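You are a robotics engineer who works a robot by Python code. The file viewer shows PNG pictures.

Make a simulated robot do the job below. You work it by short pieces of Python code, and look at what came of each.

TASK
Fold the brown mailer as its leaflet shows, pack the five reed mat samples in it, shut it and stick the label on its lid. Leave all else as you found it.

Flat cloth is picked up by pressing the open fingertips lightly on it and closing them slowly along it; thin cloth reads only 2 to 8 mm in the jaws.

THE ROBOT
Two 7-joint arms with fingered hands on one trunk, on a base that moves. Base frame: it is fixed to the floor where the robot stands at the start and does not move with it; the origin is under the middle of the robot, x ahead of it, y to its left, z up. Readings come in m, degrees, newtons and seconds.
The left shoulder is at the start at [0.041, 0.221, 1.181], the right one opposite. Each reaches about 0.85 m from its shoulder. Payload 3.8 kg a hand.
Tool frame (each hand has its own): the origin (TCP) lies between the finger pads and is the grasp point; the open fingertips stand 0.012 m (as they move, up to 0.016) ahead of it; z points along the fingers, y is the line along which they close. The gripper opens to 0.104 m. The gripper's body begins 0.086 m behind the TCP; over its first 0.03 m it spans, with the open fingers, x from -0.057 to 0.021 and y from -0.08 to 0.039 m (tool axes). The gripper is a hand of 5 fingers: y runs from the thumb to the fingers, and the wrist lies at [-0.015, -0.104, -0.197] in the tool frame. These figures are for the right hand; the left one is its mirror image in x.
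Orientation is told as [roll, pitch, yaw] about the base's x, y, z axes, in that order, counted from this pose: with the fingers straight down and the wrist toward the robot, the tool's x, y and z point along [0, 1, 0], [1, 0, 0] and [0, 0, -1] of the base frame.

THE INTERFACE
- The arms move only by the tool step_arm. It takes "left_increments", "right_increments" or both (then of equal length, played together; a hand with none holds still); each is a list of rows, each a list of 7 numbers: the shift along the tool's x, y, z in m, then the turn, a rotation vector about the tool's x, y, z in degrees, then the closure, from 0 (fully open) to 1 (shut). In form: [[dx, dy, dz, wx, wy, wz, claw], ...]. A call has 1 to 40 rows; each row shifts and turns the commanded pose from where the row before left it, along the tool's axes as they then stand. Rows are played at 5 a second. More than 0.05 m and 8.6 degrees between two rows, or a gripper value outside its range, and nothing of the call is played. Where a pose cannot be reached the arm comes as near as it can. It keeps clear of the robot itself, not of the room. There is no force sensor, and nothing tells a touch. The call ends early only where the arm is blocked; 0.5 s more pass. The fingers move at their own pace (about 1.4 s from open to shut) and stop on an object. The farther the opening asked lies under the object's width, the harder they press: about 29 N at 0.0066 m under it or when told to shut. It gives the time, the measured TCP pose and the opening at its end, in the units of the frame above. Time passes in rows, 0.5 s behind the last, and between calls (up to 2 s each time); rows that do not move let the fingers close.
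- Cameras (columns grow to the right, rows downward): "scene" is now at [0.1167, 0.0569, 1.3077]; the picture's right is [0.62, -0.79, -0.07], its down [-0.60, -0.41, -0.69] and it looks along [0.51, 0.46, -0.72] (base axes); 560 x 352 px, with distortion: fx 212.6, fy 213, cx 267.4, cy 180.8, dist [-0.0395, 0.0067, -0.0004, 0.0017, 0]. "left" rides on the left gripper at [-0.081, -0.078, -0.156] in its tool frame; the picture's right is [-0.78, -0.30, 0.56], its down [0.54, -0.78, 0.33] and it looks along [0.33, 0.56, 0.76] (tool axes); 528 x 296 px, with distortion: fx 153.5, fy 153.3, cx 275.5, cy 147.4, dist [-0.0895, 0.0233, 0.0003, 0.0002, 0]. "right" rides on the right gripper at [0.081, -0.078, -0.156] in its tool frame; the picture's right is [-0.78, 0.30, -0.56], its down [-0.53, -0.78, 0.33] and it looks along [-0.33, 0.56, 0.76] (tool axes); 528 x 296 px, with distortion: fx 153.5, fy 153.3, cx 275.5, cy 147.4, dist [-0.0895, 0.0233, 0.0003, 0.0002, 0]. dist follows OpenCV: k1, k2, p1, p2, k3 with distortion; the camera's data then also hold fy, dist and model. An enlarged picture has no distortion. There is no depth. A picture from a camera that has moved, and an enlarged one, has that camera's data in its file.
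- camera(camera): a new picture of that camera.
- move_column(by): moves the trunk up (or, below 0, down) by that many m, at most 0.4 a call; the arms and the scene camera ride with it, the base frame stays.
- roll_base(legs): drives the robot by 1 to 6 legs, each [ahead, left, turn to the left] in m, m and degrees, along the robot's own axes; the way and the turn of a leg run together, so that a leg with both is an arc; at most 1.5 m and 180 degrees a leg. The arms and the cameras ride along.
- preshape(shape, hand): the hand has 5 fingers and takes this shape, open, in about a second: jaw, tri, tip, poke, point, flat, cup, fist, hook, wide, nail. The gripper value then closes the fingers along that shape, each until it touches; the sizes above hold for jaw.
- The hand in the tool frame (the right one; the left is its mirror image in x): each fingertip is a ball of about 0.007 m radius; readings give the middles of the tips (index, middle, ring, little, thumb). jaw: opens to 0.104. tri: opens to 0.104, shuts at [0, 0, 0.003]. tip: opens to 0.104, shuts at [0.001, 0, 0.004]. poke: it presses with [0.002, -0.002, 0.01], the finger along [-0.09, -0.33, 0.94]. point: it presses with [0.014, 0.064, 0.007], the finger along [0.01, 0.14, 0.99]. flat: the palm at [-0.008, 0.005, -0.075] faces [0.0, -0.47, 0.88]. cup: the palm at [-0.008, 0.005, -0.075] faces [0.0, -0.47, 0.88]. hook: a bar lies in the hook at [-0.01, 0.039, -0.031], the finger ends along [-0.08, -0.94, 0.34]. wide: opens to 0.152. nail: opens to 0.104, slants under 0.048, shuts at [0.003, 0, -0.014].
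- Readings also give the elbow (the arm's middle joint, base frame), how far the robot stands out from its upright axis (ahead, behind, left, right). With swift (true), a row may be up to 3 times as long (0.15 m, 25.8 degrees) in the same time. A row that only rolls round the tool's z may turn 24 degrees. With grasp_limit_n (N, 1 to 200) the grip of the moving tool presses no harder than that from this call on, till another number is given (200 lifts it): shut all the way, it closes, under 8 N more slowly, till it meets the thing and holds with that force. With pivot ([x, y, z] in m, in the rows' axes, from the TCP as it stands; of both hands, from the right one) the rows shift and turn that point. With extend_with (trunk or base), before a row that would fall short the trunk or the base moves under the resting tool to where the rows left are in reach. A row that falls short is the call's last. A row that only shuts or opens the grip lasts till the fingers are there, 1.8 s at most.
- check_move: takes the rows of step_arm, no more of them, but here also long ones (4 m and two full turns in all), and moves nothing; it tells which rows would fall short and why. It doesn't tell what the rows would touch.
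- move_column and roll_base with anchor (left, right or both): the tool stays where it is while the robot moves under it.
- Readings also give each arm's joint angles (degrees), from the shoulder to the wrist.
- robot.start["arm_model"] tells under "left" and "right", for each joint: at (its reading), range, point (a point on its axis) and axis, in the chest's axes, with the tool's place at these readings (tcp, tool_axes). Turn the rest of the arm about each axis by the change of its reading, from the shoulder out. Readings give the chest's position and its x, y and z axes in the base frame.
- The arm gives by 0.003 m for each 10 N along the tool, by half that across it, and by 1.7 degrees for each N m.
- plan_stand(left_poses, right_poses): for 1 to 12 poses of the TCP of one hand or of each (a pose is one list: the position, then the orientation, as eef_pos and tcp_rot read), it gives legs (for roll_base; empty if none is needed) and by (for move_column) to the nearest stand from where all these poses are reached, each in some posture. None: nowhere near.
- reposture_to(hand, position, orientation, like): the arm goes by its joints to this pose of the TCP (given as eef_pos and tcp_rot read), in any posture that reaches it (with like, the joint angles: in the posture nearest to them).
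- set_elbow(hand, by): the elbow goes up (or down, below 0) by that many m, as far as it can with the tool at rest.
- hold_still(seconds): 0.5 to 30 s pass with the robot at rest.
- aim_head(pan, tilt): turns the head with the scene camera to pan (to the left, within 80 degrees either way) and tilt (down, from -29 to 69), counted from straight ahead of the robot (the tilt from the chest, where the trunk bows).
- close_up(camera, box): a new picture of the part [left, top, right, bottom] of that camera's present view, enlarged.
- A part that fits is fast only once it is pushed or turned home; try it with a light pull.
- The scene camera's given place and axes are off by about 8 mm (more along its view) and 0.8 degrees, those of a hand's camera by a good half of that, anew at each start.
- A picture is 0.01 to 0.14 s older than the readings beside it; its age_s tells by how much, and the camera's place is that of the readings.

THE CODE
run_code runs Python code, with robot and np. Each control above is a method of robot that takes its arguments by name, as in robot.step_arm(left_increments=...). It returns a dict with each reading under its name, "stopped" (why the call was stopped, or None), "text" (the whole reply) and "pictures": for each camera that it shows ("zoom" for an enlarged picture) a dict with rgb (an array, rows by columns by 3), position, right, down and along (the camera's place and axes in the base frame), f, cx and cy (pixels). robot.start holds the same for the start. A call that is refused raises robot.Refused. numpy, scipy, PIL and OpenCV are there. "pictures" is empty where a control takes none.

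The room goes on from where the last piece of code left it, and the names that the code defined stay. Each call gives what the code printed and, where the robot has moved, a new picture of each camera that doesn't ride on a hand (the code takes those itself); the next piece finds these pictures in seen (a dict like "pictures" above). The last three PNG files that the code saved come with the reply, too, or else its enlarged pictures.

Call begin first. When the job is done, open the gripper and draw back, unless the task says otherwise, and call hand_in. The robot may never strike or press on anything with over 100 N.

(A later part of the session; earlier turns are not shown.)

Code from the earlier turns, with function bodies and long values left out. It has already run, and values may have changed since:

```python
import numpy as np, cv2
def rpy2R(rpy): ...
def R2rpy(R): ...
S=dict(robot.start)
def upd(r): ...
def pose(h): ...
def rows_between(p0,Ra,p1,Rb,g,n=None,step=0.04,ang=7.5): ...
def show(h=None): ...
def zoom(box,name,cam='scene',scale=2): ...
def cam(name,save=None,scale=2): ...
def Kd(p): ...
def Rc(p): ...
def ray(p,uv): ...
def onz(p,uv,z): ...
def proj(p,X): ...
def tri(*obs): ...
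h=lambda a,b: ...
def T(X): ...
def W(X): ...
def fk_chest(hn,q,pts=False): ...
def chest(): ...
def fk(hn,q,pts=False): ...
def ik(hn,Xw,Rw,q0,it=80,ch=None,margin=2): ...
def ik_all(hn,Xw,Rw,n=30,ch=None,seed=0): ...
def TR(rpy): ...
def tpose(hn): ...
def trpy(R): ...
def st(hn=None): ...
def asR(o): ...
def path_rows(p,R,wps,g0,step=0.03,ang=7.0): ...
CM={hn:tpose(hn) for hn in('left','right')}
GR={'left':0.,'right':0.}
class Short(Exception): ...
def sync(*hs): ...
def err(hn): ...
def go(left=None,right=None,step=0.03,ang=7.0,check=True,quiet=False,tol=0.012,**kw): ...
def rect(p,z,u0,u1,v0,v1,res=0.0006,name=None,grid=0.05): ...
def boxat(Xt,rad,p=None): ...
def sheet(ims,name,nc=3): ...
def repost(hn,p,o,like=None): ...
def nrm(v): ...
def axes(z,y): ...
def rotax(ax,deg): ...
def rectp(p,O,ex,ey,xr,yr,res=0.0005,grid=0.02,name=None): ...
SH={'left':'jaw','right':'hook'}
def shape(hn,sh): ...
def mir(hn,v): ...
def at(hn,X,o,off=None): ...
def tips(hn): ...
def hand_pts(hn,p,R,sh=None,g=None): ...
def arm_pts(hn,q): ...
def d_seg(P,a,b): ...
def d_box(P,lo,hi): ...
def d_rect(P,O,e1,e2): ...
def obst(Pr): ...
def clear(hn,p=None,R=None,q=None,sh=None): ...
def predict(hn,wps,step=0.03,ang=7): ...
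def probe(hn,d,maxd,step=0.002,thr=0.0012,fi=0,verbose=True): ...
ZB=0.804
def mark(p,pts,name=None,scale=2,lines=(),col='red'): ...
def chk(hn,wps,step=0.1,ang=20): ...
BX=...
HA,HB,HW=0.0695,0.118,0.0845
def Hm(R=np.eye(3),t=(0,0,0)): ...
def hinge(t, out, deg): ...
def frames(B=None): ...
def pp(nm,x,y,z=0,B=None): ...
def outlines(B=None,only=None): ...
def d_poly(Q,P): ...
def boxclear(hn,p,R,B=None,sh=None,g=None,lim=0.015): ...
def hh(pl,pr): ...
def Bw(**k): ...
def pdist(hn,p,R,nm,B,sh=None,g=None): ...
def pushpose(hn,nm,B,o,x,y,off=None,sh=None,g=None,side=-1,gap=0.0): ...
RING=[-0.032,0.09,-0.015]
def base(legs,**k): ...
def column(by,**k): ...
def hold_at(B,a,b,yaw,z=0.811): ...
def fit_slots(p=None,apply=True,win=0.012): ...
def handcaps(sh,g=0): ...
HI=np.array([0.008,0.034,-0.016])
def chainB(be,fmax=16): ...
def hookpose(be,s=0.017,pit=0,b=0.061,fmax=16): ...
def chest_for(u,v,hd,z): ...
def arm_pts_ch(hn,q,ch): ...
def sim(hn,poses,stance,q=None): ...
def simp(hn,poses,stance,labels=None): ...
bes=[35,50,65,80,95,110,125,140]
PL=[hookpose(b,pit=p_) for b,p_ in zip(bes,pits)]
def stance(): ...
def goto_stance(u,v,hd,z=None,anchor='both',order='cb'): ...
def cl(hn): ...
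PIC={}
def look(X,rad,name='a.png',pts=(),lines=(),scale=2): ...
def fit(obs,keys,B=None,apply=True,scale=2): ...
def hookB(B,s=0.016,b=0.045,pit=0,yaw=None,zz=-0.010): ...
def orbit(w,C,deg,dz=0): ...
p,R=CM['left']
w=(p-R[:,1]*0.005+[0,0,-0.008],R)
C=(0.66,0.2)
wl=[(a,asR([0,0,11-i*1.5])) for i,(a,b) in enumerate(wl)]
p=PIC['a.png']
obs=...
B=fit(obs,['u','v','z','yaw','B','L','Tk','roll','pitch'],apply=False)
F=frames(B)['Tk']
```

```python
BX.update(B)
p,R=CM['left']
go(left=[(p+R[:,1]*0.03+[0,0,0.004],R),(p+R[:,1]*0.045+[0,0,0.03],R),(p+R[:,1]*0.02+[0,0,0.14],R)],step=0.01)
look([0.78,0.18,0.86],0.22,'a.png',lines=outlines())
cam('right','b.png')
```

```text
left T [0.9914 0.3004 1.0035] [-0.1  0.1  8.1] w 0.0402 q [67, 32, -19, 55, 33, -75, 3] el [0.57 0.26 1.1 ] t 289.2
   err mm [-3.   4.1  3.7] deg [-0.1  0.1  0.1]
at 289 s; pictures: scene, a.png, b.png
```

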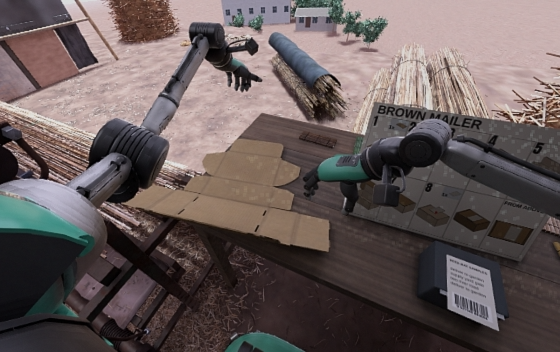

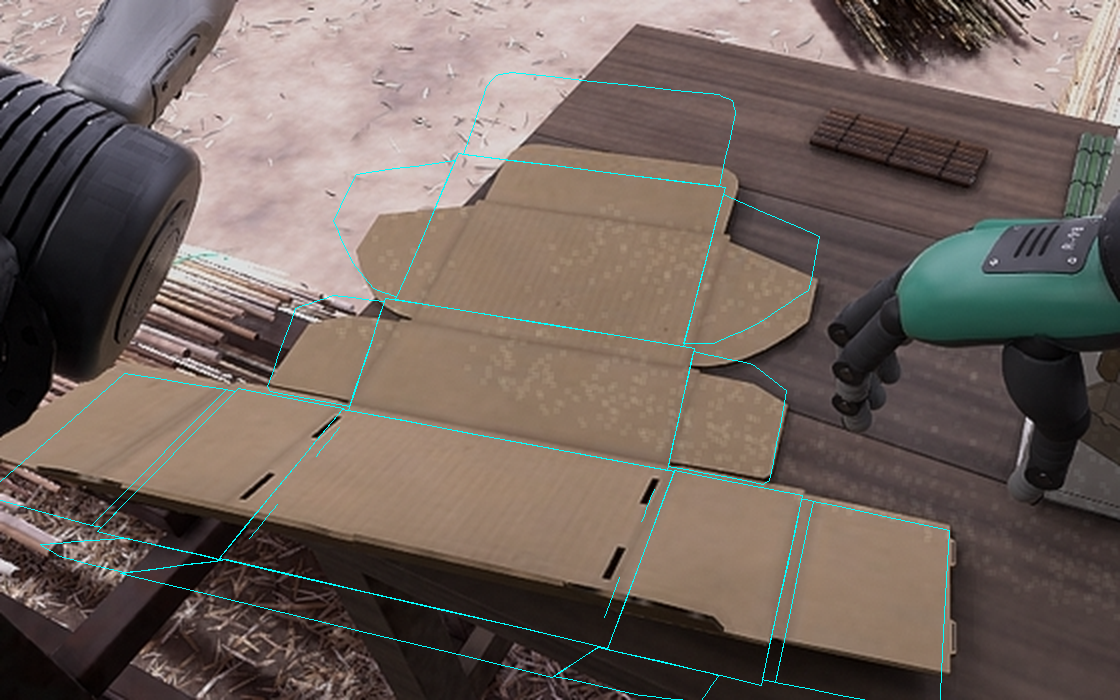

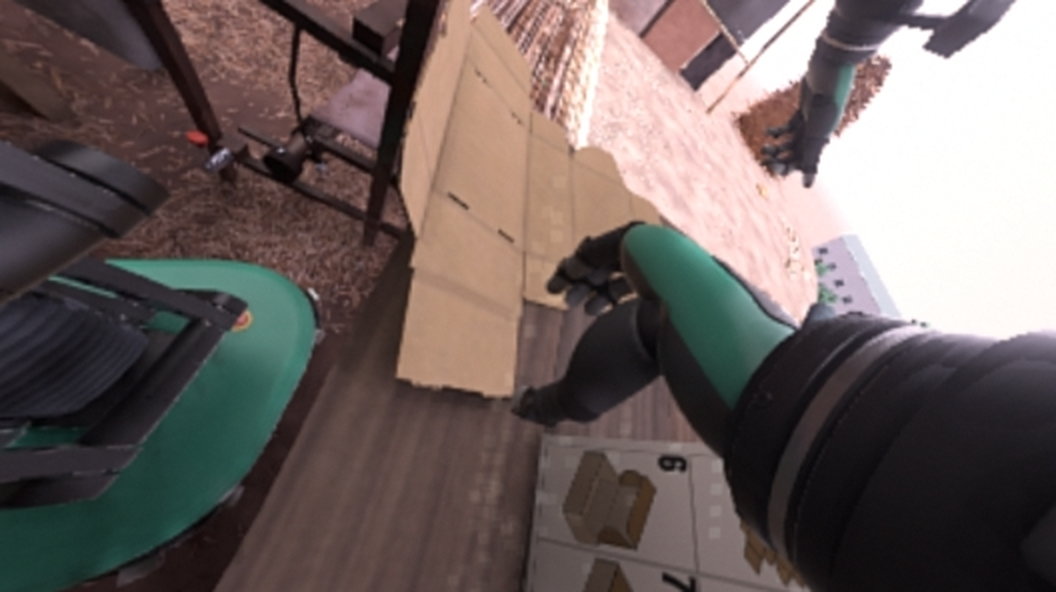

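```python
p=PIC['a.png']
obs=[(p,'base',0.0368,0.11,326,427),(p,'base',-0.0368,0.11,257,486),(p,'base',0.0368,-0.11,650,491),(p,'base',-0.0368,-0.11,614,562),
 (p,'L',0.135,0.1056,478,203),(p,'L',0.135,-0.1056,731,237),(p,'DL',0.0745,-0.103,376,216),(p,'DR',0.0745,0.103,816,282),(p,'L',0,-0.1056,690,366),(p,'FR',0.0654,-0.066,724,629),(p,'FL',0.0654,0.066,38,470)]
B=fit(obs,['u','v','z','yaw','B','L','roll','pitch','F'],Bw(pitch=28,B=28,L=0,Tk=0))
sync()
go(left=[([0.90,0.22,1.05],[0,0,0])],right=[([0.74,-0.12,1.02],[0,0,60])])
shape('left','jaw')
goto_stance(0.15,-0.07,0,1.25,anchor=None,order='cb')
upd(robot.aim_head(pan=15,tilt=45))
look([0.70,0.18,0.86],0.2,'a.png',lines=outlines())
```

```text
{'u': 0.6778, 'v': 0.2011, 'z': 0.8315, 'yaw': 11.4546, 'B': 21.6821, 'L': 0.7634, 'roll': 1.1049, 'pitch': 21.6069, 'F': 43.484} rms px 2.0
left T [0.9009 0.2202 1.049 ] [-0.4 -0.1  0.1] w 0.0402 q [53, 40, -16, 92, 41, -92, 13] el [0.53 0.29 1.06] t 290.6
   err mm [ 0.9  0.2 -1. ] deg [-0.4 -0.1  0.1]
right T [ 0.74   -0.1197  1.0212] [-0.1 -0.1 59.8] w 0.0661 q [86, 44, -76, 118, 79, -63, 14] el [ 0.57 -0.52  1.17] t 290.6
   err mm [-0.   0.3  1.2] deg [ 0.  -0.1 -0.2]
col None [ 0.293 -0.114  1.251] [-0.322, 0.134]
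base None [ 0.15  -0.074  0.   ] 0.1
left err [0. 0. 0.] [0. 0. 0.] {'roller': 0.047, 'post': 0.061}
right err [0. 0. 0.] [0. 0. 0.] {}
left T [0.7436 0.2616 1.1014] [-0.1 -0.1 -0.2] w 0.0958 q [52, 36, -15, 89, 38, -92, 11] el [0.37 0.32 1.11] t 294.9
right T [ 0.5824 -0.0757  1.0722] [-0.1 -0.3 59.7] w 0.0661 q [66, 38, -57, 115, 71, -76, 8] el [ 0.4  -0.45  1.15] t 294.9
at 296 s; pictures: scene, a.png
```

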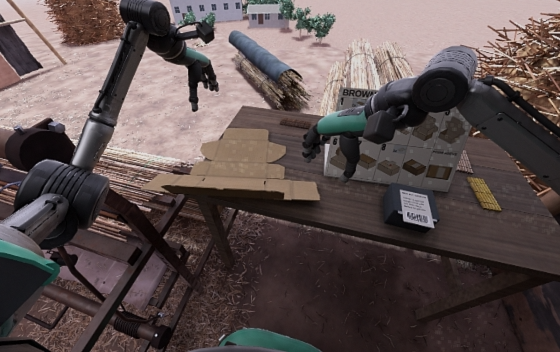

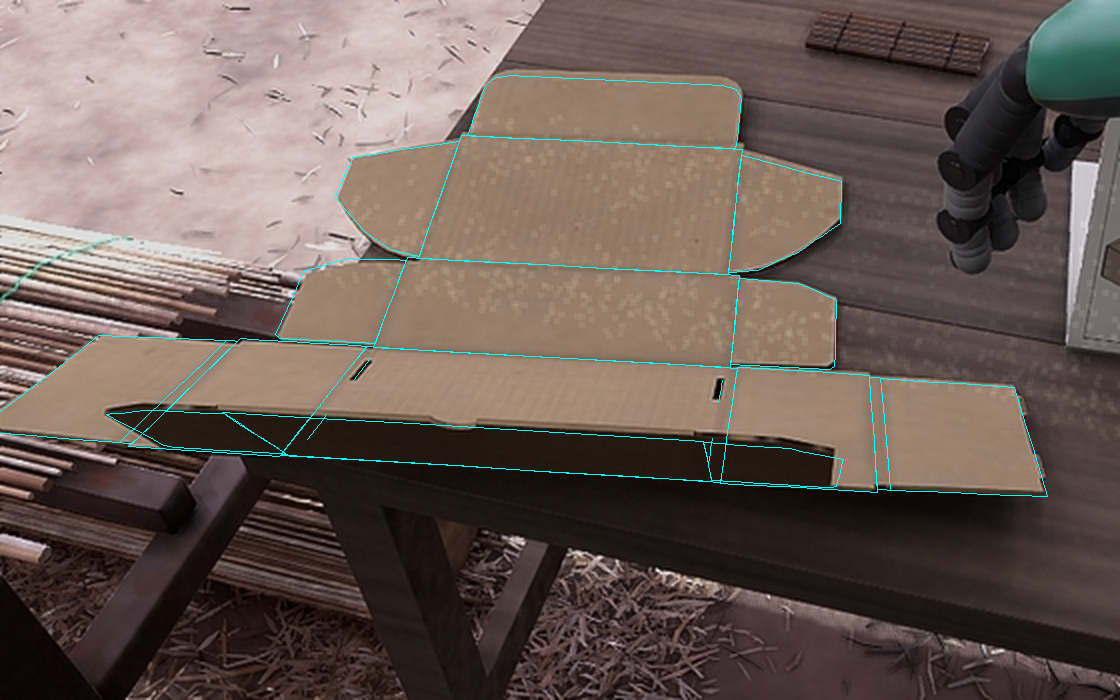

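```python
def grip_panel(hn,nm,B,x,y,inside_fingers=True,tilt=0,back=0):
    F=frames(B)[nm]; n=F[:3,2]; z=-F[:3,0]
    R=axes(z,n if inside_fingers else -n); R=R@rotax([0,1,0],tilt)
    return (F@[x,y,-0.0015,1])[:3]-R[:,2]*back,R
wr=[grip_panel('right','F',BX,0.060,0.045,back=b) for b in(0.08,0.0)]
print(R2rpy(wr[0][1]),wr[1][0])
GR['right']=0.6
print(chk('right',wr));predict('right',wr); print(boxclear('right',*wr[1]),hh(CM['left'],wr[0]))
go(left=[([0.80,0.24,1.10],[0,0,0])])
go(right=wr[:1]); go(right=wr[1:],step=0.015)
look(wr[1][0],0.1,'a.png',pts=tips('right'),lines=outlines())
cam('left','b.png')
```

```text
[  1.1325 -24.9012  10.5708] [0.5971 0.1381 0.91  ]
every row is in reach
right q [ 51.  -4. -87.  85. -13. -78.  83.] emax 0.0000 elbow [ 0.39 -0.24  1.06] {'roller': 0.228, 'post': 0.228, 'frame': 0.348, 'leaflet': 0.279, 'disp': 0.237, 'table': 0.1}
{} 0.1599324740419615
left T [0.8001 0.2418 1.0994] [-0.1  0.  -0.2] w 0.0958 q [62, 29, -20, 72, 34, -86, 8] el [0.41 0.28 1.14] t 299.2
   err mm [ 0.1  1.8 -0.6] deg [-0.1  0.  -0.2]
right T [0.5619 0.1312 0.983 ] [  0.9 -25.   10.9] w 0.0415 q [54, -3, -84, 99, -10, -91, 78] el [ 0.4  -0.25  1.07] t 301.3
   err mm [-2.4  0.8  0.4] deg [-0.2 -0.1  0.2]
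right T [0.5971 0.1378 0.9109] [  0.9 -24.9  11. ] w 0.0415 q [53, -4, -89, 85, -11, -79, 85] el [ 0.4  -0.24  1.06] t 303.1
   err mm [-0.1 -0.3  0.9] deg [-0.2 -0.   0.3]
at 304 s; pictures: scene, a.png, b.png
```

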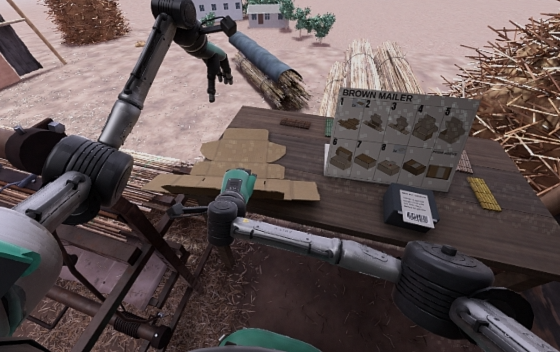

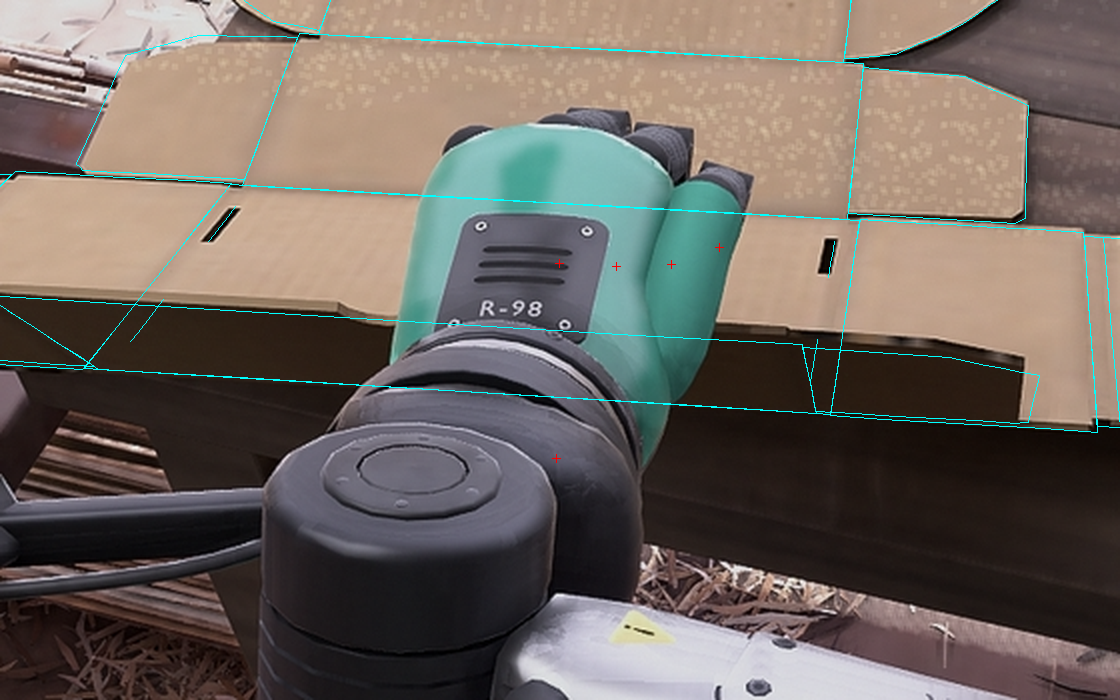

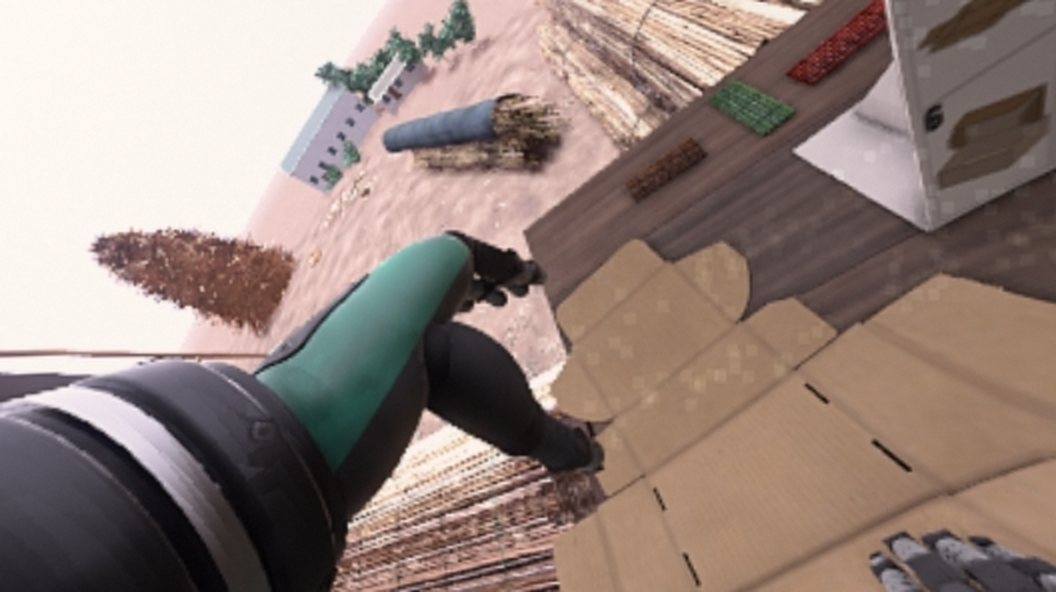

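```python
go(right=[(None,None,1.0,1)],grasp_limit_n=12); print(S['right_fingertips'])
B1=Bw(u=0.73,v=0.13,yaw=0,roll=0)
w1=grip_panel('right','F',B1,0.060,0.045)
go(right=[w1],step=0.01,ang=2)
look([0.76,0.13,0.84],0.2,'a.png',lines=outlines(B1))
```

```text
right T [0.5964 0.1384 0.9103] [  0.7 -25.1  11.1] w 0.0002 q [53, -4, -89, 85, -11, -79, 85] el [ 0.4  -0.24  1.06] t 308.1
   err mm [-0.8  0.3  0.3] deg [-0.3 -0.3  0.3]
[[0.0061, 0.0029, 0.0037], [-0.011, 0.0027, 0.0029], [-0.0277, 0.001, 0.0007], [-0.0422, 0.0009, -0.0131], [0.0011, -0.0103, 0.003]]
right T [0.6396 0.0837 0.9104] [ -0.4 -24.9   0.3] w 0.0002 q [54, -1, -86, 83, -11, -84, 87] el [ 0.4  -0.26  1.07] t 310.1
   err mm [ 0.9 -1.3 -0.4] deg [-0.4  0.   0.1]
at 310 s; pictures: scene, a.png
```

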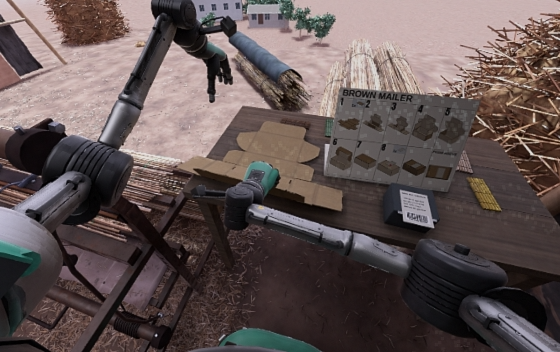

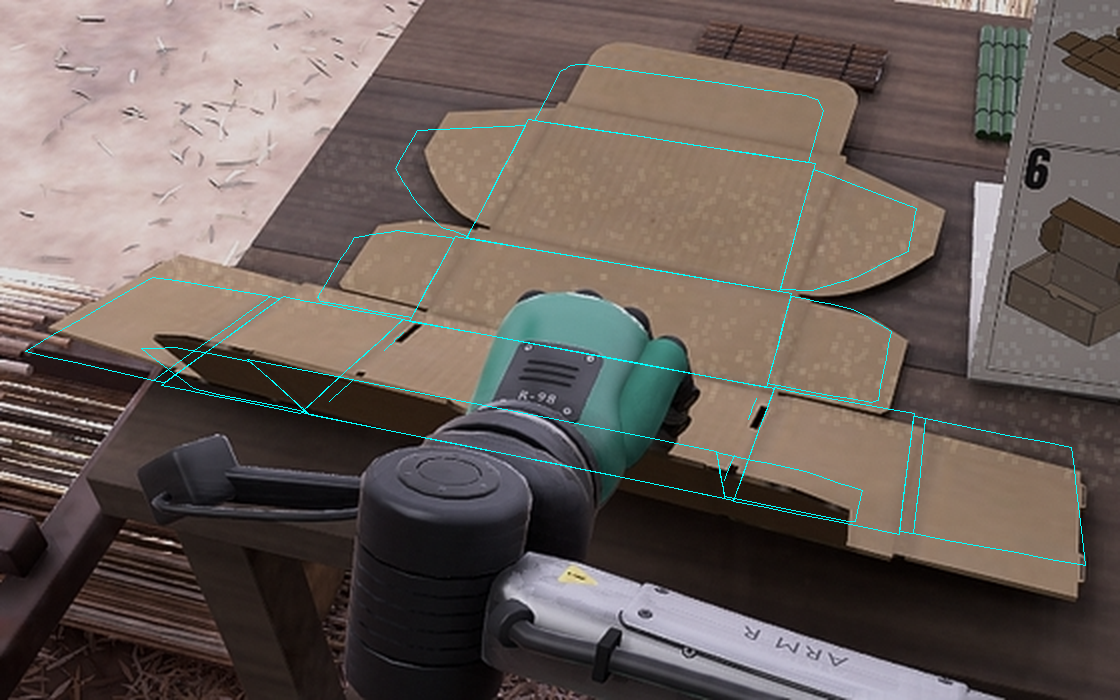

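```python
B2=Bw(u=0.727,v=0.132,z=ZB+0.002,yaw=3.5,roll=0,pitch=0,F=58,B=30,L=-3)
w2=grip_panel('right','F',B2,0.060,0.045)
print(chk('right',[w2]),clear('right',*w2)[2])
go(right=[w2],step=0.01,ang=2)
BX.update(B2); BX.update(z=ZB,yaw=0,v=0.125); fit_slots(win=0.02)
look([0.78,0.13,0.86],0.2,'a.png',lines=outlines())
```

```text
every row is in reach {'roller': np.float64(0.286), 'post': np.float64(0.265), 'frame': np.float64(0.343), 'leaflet': np.float64(0.231), 'disp': np.float64(0.24), 'table': np.float64(0.04)}
right T [0.6269 0.0819 0.8565] [ -0.1 -32.1   3.8] w 0.0002 q [49, 0, -93, 80, -24, -78, 96] el [ 0.38 -0.26  1.05] t 313.7
   err mm [-0.5  1.1  0.4] deg [-0.1 -0.1  0.2]
slots 4 u,v,yaw [0.7378 0.1242] -3.02 res mm 0.5
at 314 s; pictures: scene, a.png
```

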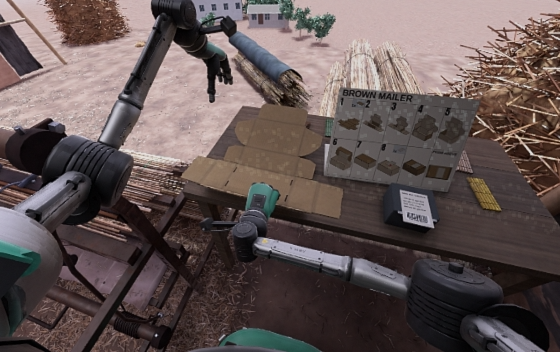

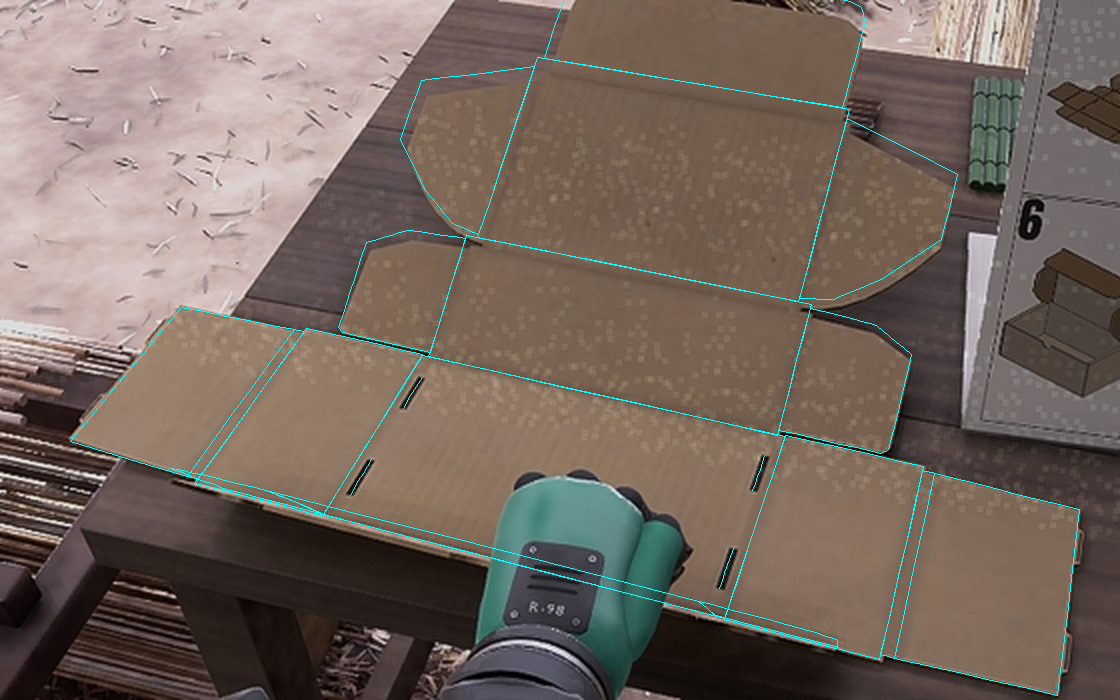

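```python
BX.update(B=24,L=-2,Tk=2,F=50)
go(left=[([0.78,0.2,1.02],[0,0,-40],0.5)],grasp_limit_n=200)
wl=[hold_at(BX,0.03,0.02,-78,0.90),hold_at(BX,0.03,0.02,-78,0.822),hold_at(BX,0.03,0.02,-78,0.8105)]
print(chk('left',wl));predict('left',wl); print(boxclear('left',wl[2][0],asR(wl[2][1])),[hh((w[0],asR(w[1])),CM['right']) for w in wl])
for th in(120,135,150,165): print(th,boxclear('left',wl[2][0],asR(wl[2][1]),Bw(F=th)))
def fplan(ths,rho=0.060,y=0.0,yaw=35):
    return [pushpose('right','F',Bw(F=th),[0,np.interp(th,[45,90,135,170],[-28,-15,-2,0]),yaw],rho,y,RING,sh='flat') for th in ths]
ths=[45,60,75,90,105,120,135,150,165]
SH['right']='flat'
for th,w in zip(ths,fplan(ths,y=0.035)): print(th,(w[0]+w[1]@RING).round(3),boxclear('right',*w,Bw(F=th)),round(hh((wl[2][0],asR(wl[2][1])),w),3))
SH['right']='jaw'
```

```text
left T [0.7802 0.2015 1.0215] [  0.1  -0.2 -39.8] w 0.051 q [55, 28, -19, 66, 56, -82, -33] el [0.4  0.29 1.12] t 317.4
   err mm [0.2 1.5 1.5] deg [-0.1 -0.2  0.2]
left hand would fall short: row 4, 5 (row 4: the arm is stretched; short by 0.069 m and 0.0 degrees; the last pose is in reach with the trunk moved by -0.15 m; with extend_with the robot looks for a place from which the rows are in reach)
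left q [ 62.  13. -30.  19.  70. -75. -95.] emax 0.0254 elbow [0.43 0.2  1.12] {'roller': 0.086, 'post': 0.093, 'frame': 0.273, 'leaflet': 0.204, 'disp': 0.389, 'table': -0.002}
{'base': (-6, (11, 33, 3)), 'B': (-10, (44, 33, 3))} [0.12462696586755015, 0.10149306826025296, 0.0992683511739152]
120 {'base': (-6, (11, 33, 3)), 'B': (-10, (44, 33, 3))}
135 {'base': (-6, (11, 33, 3)), 'B': (-10, (44, 33, 3))}
150 {'base': (-6, (11, 33, 3)), 'F': (9, (0, -32, -37)), 'B': (-10, (44, 33, 3))}
165 {'base': (-6, (11, 33, 3)), 'F': (1, (0, -32, -20)), 'B': (-10, (44, 33, 3))}
45 [0.616 0.096 0.838] {'F': (0, (-11, 102, -15))} 0.128
60 [0.628 0.095 0.851] {'F': (0, (-31, 90, -15))} 0.115
75 [0.641 0.094 0.859] {'F': (0, (-31, 90, -15))} 0.105
90 [0.656 0.093 0.864] {'F': (0, (-31, 90, -15))} 0.092
105 [0.672 0.093 0.865] {'F': (0, (-31, 90, -15))} 0.076
120 [0.687 0.092 0.861] {'F': (0, (-31, 90, -15))} 0.063
135 [0.701 0.091 0.854] {'F': (0, (-31, 90, -15))} 0.052
150 [0.713 0.09  0.843] {'F': (0, (-31, 90, -15))} 0.041
165 [0.722 0.09  0.83 ] {'F': (0, (-31, 90, -15))} 0.032
at 317 s; pictures: scene
```

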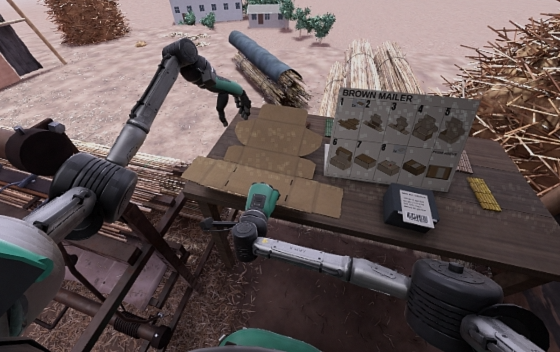

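```python
_hc2=handcaps
def handcaps(sh,g=0):
    C=_hc2(sh,g)
    if sh in('jaw','wide'):
        C2=[]
        for i,(a,b,r) in enumerate(C):
            if i>=6 and a[0] in(-0.028,-0.044):
                k={-0.028:0.955,-0.044:0.81}[a[0]]; a=[a[0],a[1],-0.085+(a[2]+0.085)*k]; b=[b[0],b[1],-0.085+(b[2]+0.085)*k]
            C2.append((a,b,r))
        C=C2
    return C
goto_stance(0.20,-0.07,0,1.22)
wl=[hold_at(BX,0.027,0.02,-75,0.90),hold_at(BX,0.027,0.02,-75,0.822),hold_at(BX,0.027,0.02,-75,0.8105)]
print(chk('left',wl));predict('left',wl)
go(left=wl[:2]); go(left=wl[2:],step=0.004); print(tips('left'))
go(right=[(None,None,0.6,1)],grasp_limit_n=200)
p,R=CM['right']; go(right=[(p-R[:,2]*0.06,R),(p-R[:,2]*0.06+[-0.02,-0.08,0.0],[0,-28,35])],step=0.02)
shape('right','flat'); fit_slots()
pl=fplan(ths,y=0.01)
w0=(pl[0][0]+[-0.04,-0.02,-0.005],pl[0][1])
print(chk('right',[w0]+pl)); predict('right',[w0]+pl)
look([0.72,0.13,0.84],0.15,'a.png',lines=outlines())
```

```text
col None [ 0.14  -0.069  1.22 ] [-0.291, 0.165]
base None [ 0.199 -0.065  0.   ] 0.1
left err [0.7 1.5 1.3] [-0.3 -0.2  0.5] {'roller': 0.049, 'post': 0.054}
right err [-0.1  0.6  0.3] [-0.1 -0.   0.2] {'table': 0.04}
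left T [0.7807 0.2015 1.0213] [ -0.1  -0.4 -39.5] w 0.0511 q [49, 34, -15, 86, 59, -88, -24] el [0.42 0.32 1.06] t 320.6
right T [0.6272 0.0814 0.8564] [ -0.1 -32.    3.8] w 0.0002 q [49, 4, -94, 94, -25, -89, 93] el [ 0.44 -0.28  1.01] t 320.6
every row is in reach
left q [ 46.  23. -24.  55.  69. -80. -76.] emax 0.0003 elbow [0.43 0.26 1.03] {'roller': 0.053, 'post': 0.058, 'frame': 0.271, 'leaflet': 0.206, 'disp': 0.389, 'table': -0.002}
left T [0.7664 0.1424 0.8234] [  0.3  -0.2 -77.8] w 0.0511 q [46, 24, -24, 58, 68, -81, -74] el [0.43 0.26 1.03] t 322.7
   err mm [ 0.5 -0.3  1.4] deg [-0.1 -0.3  0.2]
left T [0.7666 0.1413 0.8153] [  0.4  -0.1 -77.7] w 0.0519 q [46, 23, -24, 56, 68, -80, -76] el [0.43 0.26 1.03] t 323.9
   err mm [ 0.8 -1.4  4.8] deg [-0.  -0.4  0.3]
[[0.7673 0.1076 0.8117]
 [0.7847 0.1121 0.8118]
 [0.8012 0.1139 0.8154]
 [0.8154 0.1153 0.8278]
 [0.7581 0.1743 0.8126]]
right T [0.6269 0.0805 0.8571] [ -0.1 -32.    3.7] w 0.0404 q [49, 4, -94, 94, -25, -89, 93] el [ 0.43 -0.27  1.  ] t 325.9
   err mm [-0.4 -0.4  1. ] deg [-0.1 -0.   0.1]
right T [ 0.574  -0.0026  0.9087] [ -0.  -27.9  35.3] w 0.0405 q [59, 39, -96, 130, -13, -60, 79] el [ 0.43 -0.45  1.07] t 328.0
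   err mm [-1.7 -1.5  1.7] deg [-0.1  0.1  0.3]
slots 3 u,v,yaw [0.7404 0.1258] -3.57 res mm 6.7
every row is in reach
right q [ 62.   8. -90.  87.  28. -60.  56.] emax 0.0000 elbow [ 0.48 -0.3   1.06] {'roller': 0.313, 'post': 0.275, 'frame': 0.303, 'leaflet': 0.211, 'disp': 0.166, 'table': 0.021}
at 329 s; pictures: scene, a.png
```

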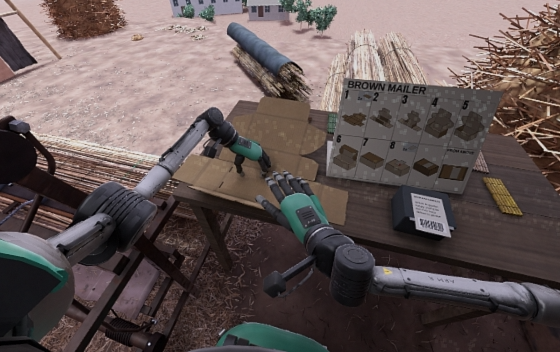

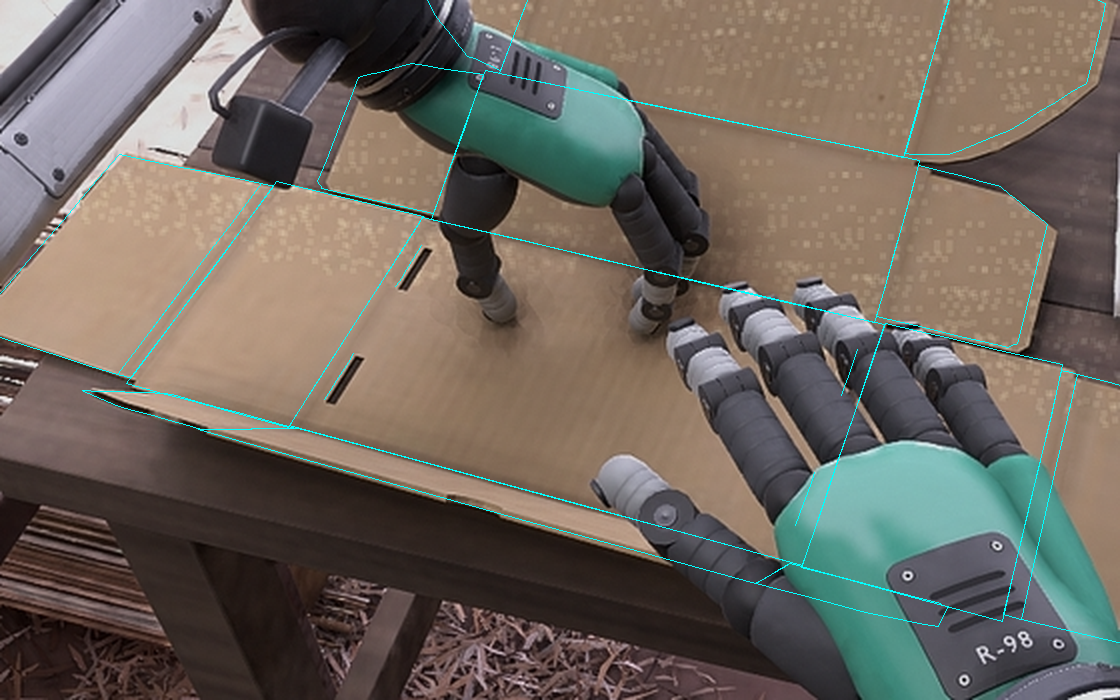

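```python
_fs=fit_slots
def fit_slots(p=None,win=0.012,maxres=0.0025):
    import io,contextlib
    old=dict(BX); f=io.StringIO()
    with contextlib.redirect_stdout(f): _fs(p,True,win)
    t=f.getvalue().strip(); 
    if 'res mm' in t and float(t.split('res mm')[1])>maxres*1000: BX.update(old); t+=' REJECTED'
    print(t)
BX.update(u=0.738,v=0.1242,yaw=-3.0)
pl=fplan(ths,y=0.01); w0=(pl[0][0]+[-0.035,-0.02,-0.005],pl[0][1])
go(right=[(w0[0]+[0,-0.02,0.09],w0[1]),w0])
go(right=pl[:7],step=0.01)
p1=look([0.72,0.13,0.84],0.13,'a.png',lines=outlines(Bw(F=135),['F','FL','FR','base']))
go(right=pl[5:1:-1]+[(pl[2][0]+[-0.04,-0.03,0],pl[2][1])],step=0.012)
p2=look([0.72,0.13,0.84],0.13,'b.png',lines=outlines(Bw(F=75),['F','FL','FR','base']))
```

```text
right T [0.5056 0.0839 0.7786] [ -0.1 -28.1  35.2] w 0.0 q [44, 18, -107, 106, -34, -64, 91] el [ 0.41 -0.35  0.99] t 331.2
   err mm [ 0.9 -1.3  1. ] deg [-0.  -0.1  0.2]
right T [0.6109 0.0912 0.8381] [-0.5 -2.4 35.3] w 0.0 q [64, 11, -91, 96, 25, -64, 60] el [ 0.48 -0.31  1.07] t 335.4
   err mm [-0.5  0.3  2.3] deg [-0.2 -0.6  0.3]
right T [0.5173 0.0684 0.8167] [ -0.2 -19.2  35.3] w 0.0 q [52, 20, -102, 114, -13, -67, 80] el [ 0.44 -0.36  1.02] t 339.5
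   err mm [-1.3 -1.2  1.4] deg [-0.2  0.   0.2]
at 340 s; pictures: scene, a.png, b.png
```

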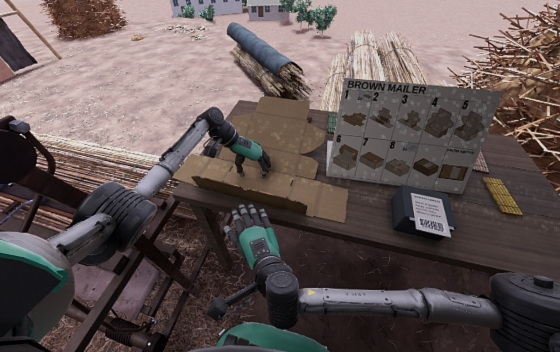

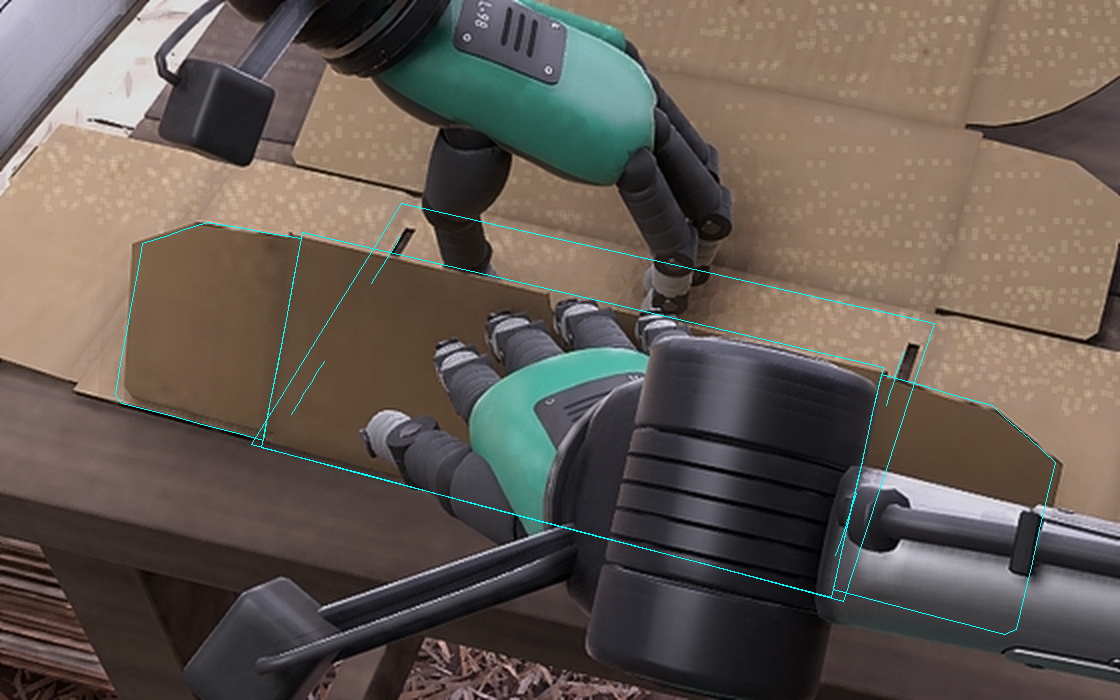

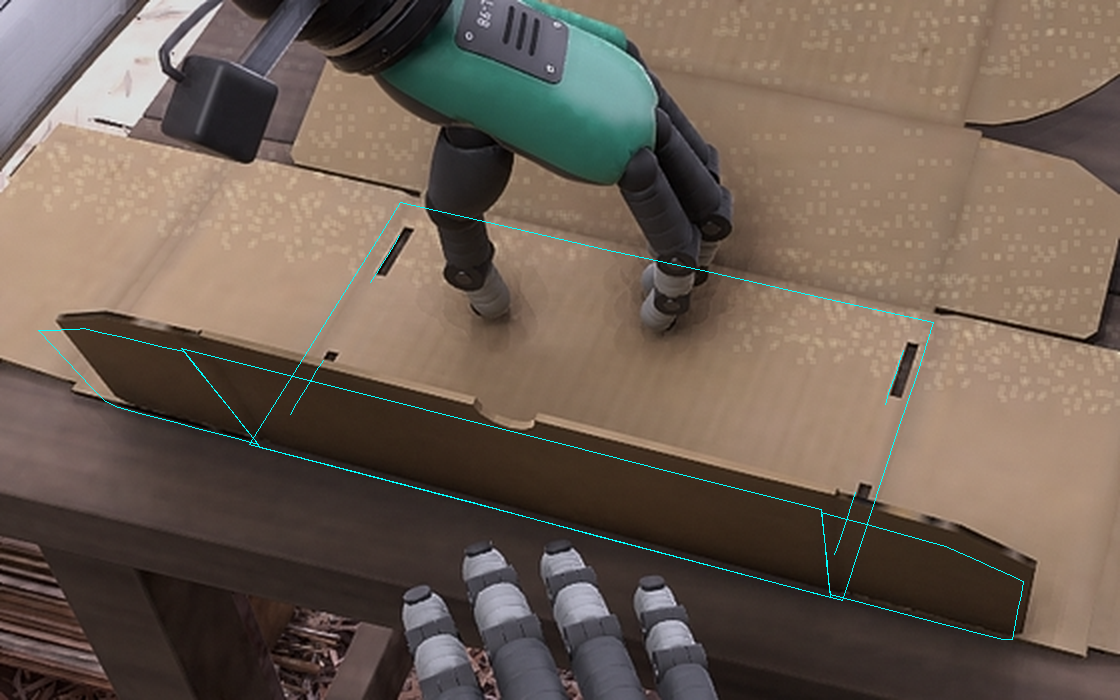

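```python
o2=[(p2,'base',0.0368,0.11,395,252),(p2,'base',0.0368,-0.11,904,370),(p2,'F',HW,-0.1134,200,330),(p2,'F',HW,0.1134,838,491),(p2,'FL',0.0654,0.066,57,316),(p2,'FR',0.0654,-0.066,1036,561)]
fit(o2,['u','v','yaw','F','FL','FR'])
o1=[(p1,'F',HW,-0.1134,292,233),(p1,'F',HW,0.1134,889,371)]
fit(o1,['F'],Bw(F=130),apply=False)
```

```text
{'u': 0.7427, 'v': 0.1213, 'yaw': -3.035, 'F': 77.4669, 'FL': 0.1531, 'FR': 0.7604} rms px 0.8
{'F': 121.7571} rms px 2.9
at 340 s; pictures: none, as the robot has not moved
```

```python
go(right=pl[2:7],step=0.012); upd(robot.hold_still(seconds=15))
go(right=pl[5:1:-1]+[(pl[2][0]+[-0.04,-0.03,0],pl[2][1])],step=0.012)
p2=look([0.72,0.13,0.84],0.13,'b.png',lines=outlines(Bw(),['F','FL','FR','base']))
```

```text
right T [0.6127 0.0918 0.8385] [-0.2 -2.7 35.2] w 0.0 q [64, 10, -92, 95, 26, -63, 61] el [ 0.49 -0.31  1.07] t 342.6
   err mm [1.3 0.9 2.7] deg [ 0.2 -0.7  0.2]
right T [0.5201 0.0684 0.8163] [ -0.3 -19.4  35.4] w 0.0 q [51, 20, -102, 114, -13, -67, 80] el [ 0.44 -0.36  1.02] t 360.7
   err mm [ 1.4 -1.2  1. ] deg [-0.2 -0.2  0.3]
at 361 s; pictures: scene, b.png
```

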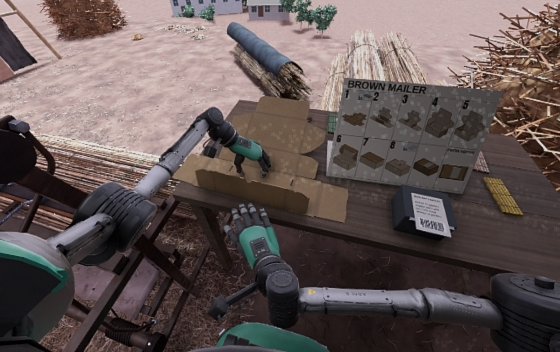

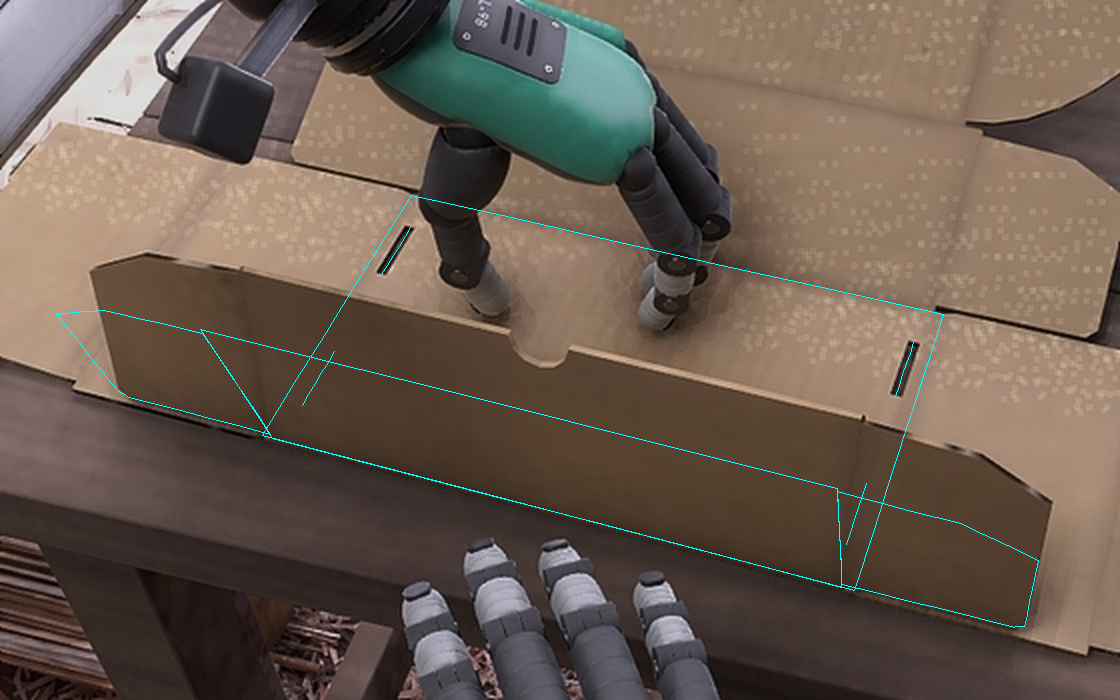

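```python
o2=[(p2,'base',0.0368,0.11,396,251),(p2,'base',0.0368,-0.11,905,368),(p2,'F',HW,-0.1134,242,267),(p2,'F',HW,0.1134,864,416)]
fit(o2,['u','v','yaw','F'])
upd(robot.hold_still(seconds=20))
p2=look([0.72,0.13,0.84],0.13,'b.png',lines=outlines(Bw(),['F','FL','FR','base']))
```

```text
{'u': 0.7428, 'v': 0.121, 'yaw': -2.8845, 'F': 97.9273} rms px 0.5
at 381 s; pictures: scene, b.png
```

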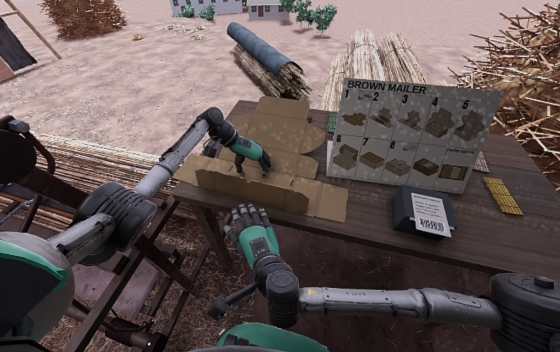

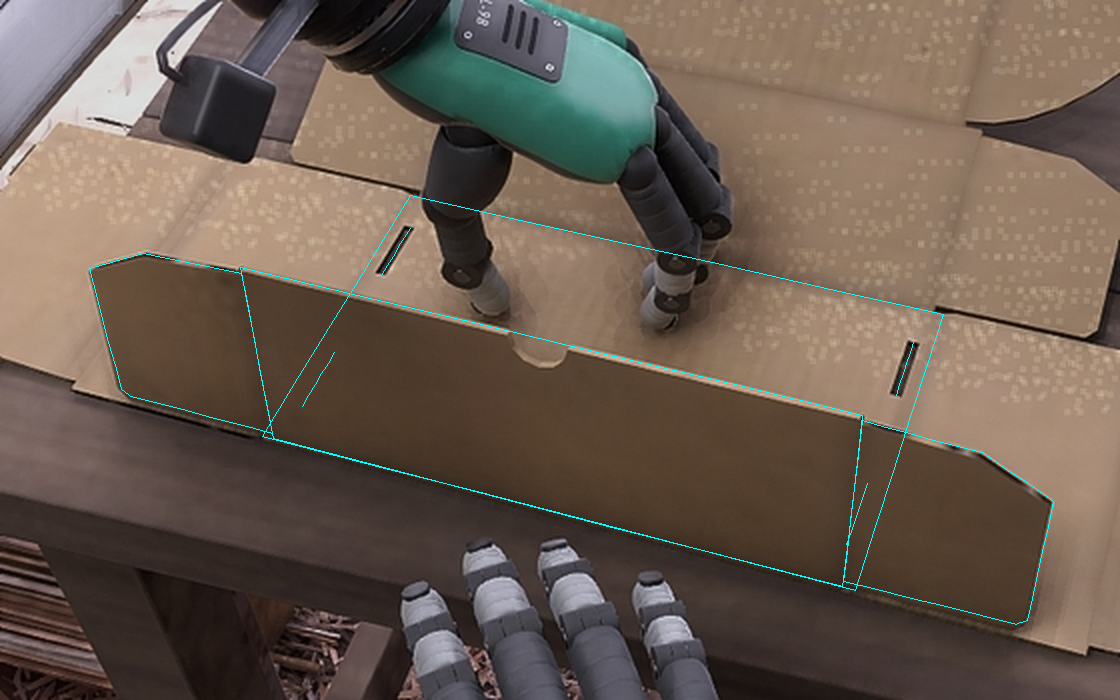

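```python
p,R=CM['right']; go(right=[(p+[-0.02,-0.12,0.10],R),([0.62,-0.16,0.98],[0,0,60])])
shape('right','jaw'); go(right=[(None,None,0.3,1)],quiet=True)
wr=[hold_at(BX,-0.005,-0.24,78,0.89),hold_at(BX,-0.005,-0.24,78,0.822),hold_at(BX,-0.005,-0.24,78,0.808)]
print(chk('right',wr));predict('right',wr)
for be in(24,60,90,115,125): print(be,boxclear('right',wr[2][0],asR(wr[2][1]),Bw(B=be,L=14,Tk=5)))
def hookB(B,s=0.018,b=-0.05,pit=0,zz=-0.0105,rl=-13,yaw=0):
    R=rotax(frames(B)['Tk'][:3,0],rl)@asR([0,pit,B['yaw']+yaw]); return at('left',pp('Tk',0.078-s,b,zz,B),R,HI)
def chainB(be):
    f=np.clip((be-24)/30,0,1); return Bw(B=be,L=-2+16*f,Tk=2+6*f)
bes=[24,35,50,65,80,95,105,115]
PL=[hookB(chainB(b),s=np.interp(b,[24,60,80],[0.017,0.017,0.025]),pit=np.interp(b,[45,115],[0,-20])) for b in bes]
SH['left']='hook'
for b,w in zip(bes,PL): print(b,w[0].round(3),boxclear('left',*w,chainB(b)),clear('left',*w)[2]['leaflet'],round(hh(w,(wr[2][0],asR(wr[2][1]))),3))
SH['left']='jaw'
for stn in [(0.33,-0.10,-10,1.22),(0.27,-0.10,0,1.28),(0.22,-0.12,15,1.30)]:
    print(stn); simp('left',PL,stn,bes); simp('right',[wr[2]],stn)
```

```text
Traceback (most recent call last):
  File "code75", line 2, in <module>
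    p,R=CM['right']; go(right=[(p+[-0.02,-0.12,0.10],R),([0.62,-0.16,0.98],[0,0,60])])
                     ~~^^^^^^^^^^^^^^^^^^^^^^^^^^^^^^^^^^^^^^^^^^^^^^^^^^^^^^^^^^^^^^^
  File "code12", line 24, in go
    raise Short('CHECK (chunk %d): '%i+t)
Short: CHECK (chunk 0): right hand would fall short: row 6 (row 6: joint 4 at its end (1 is at the shoulder); short by 0.008 m and 0.0 degrees; another posture of the arm reaches the last pose; with extend_with the robot looks for a place from which the rows are in reach)
right fingertips at the last pose, as now bent (base frame): [[0.631, 0.203, 1.007], [0.654, 0.21, 1.001], [0.674, 0.199, 1.006], [0.695, 0.176, 1.018], [0.597, 0.167, 1.029]]
at 381 s; pictures: scene
```

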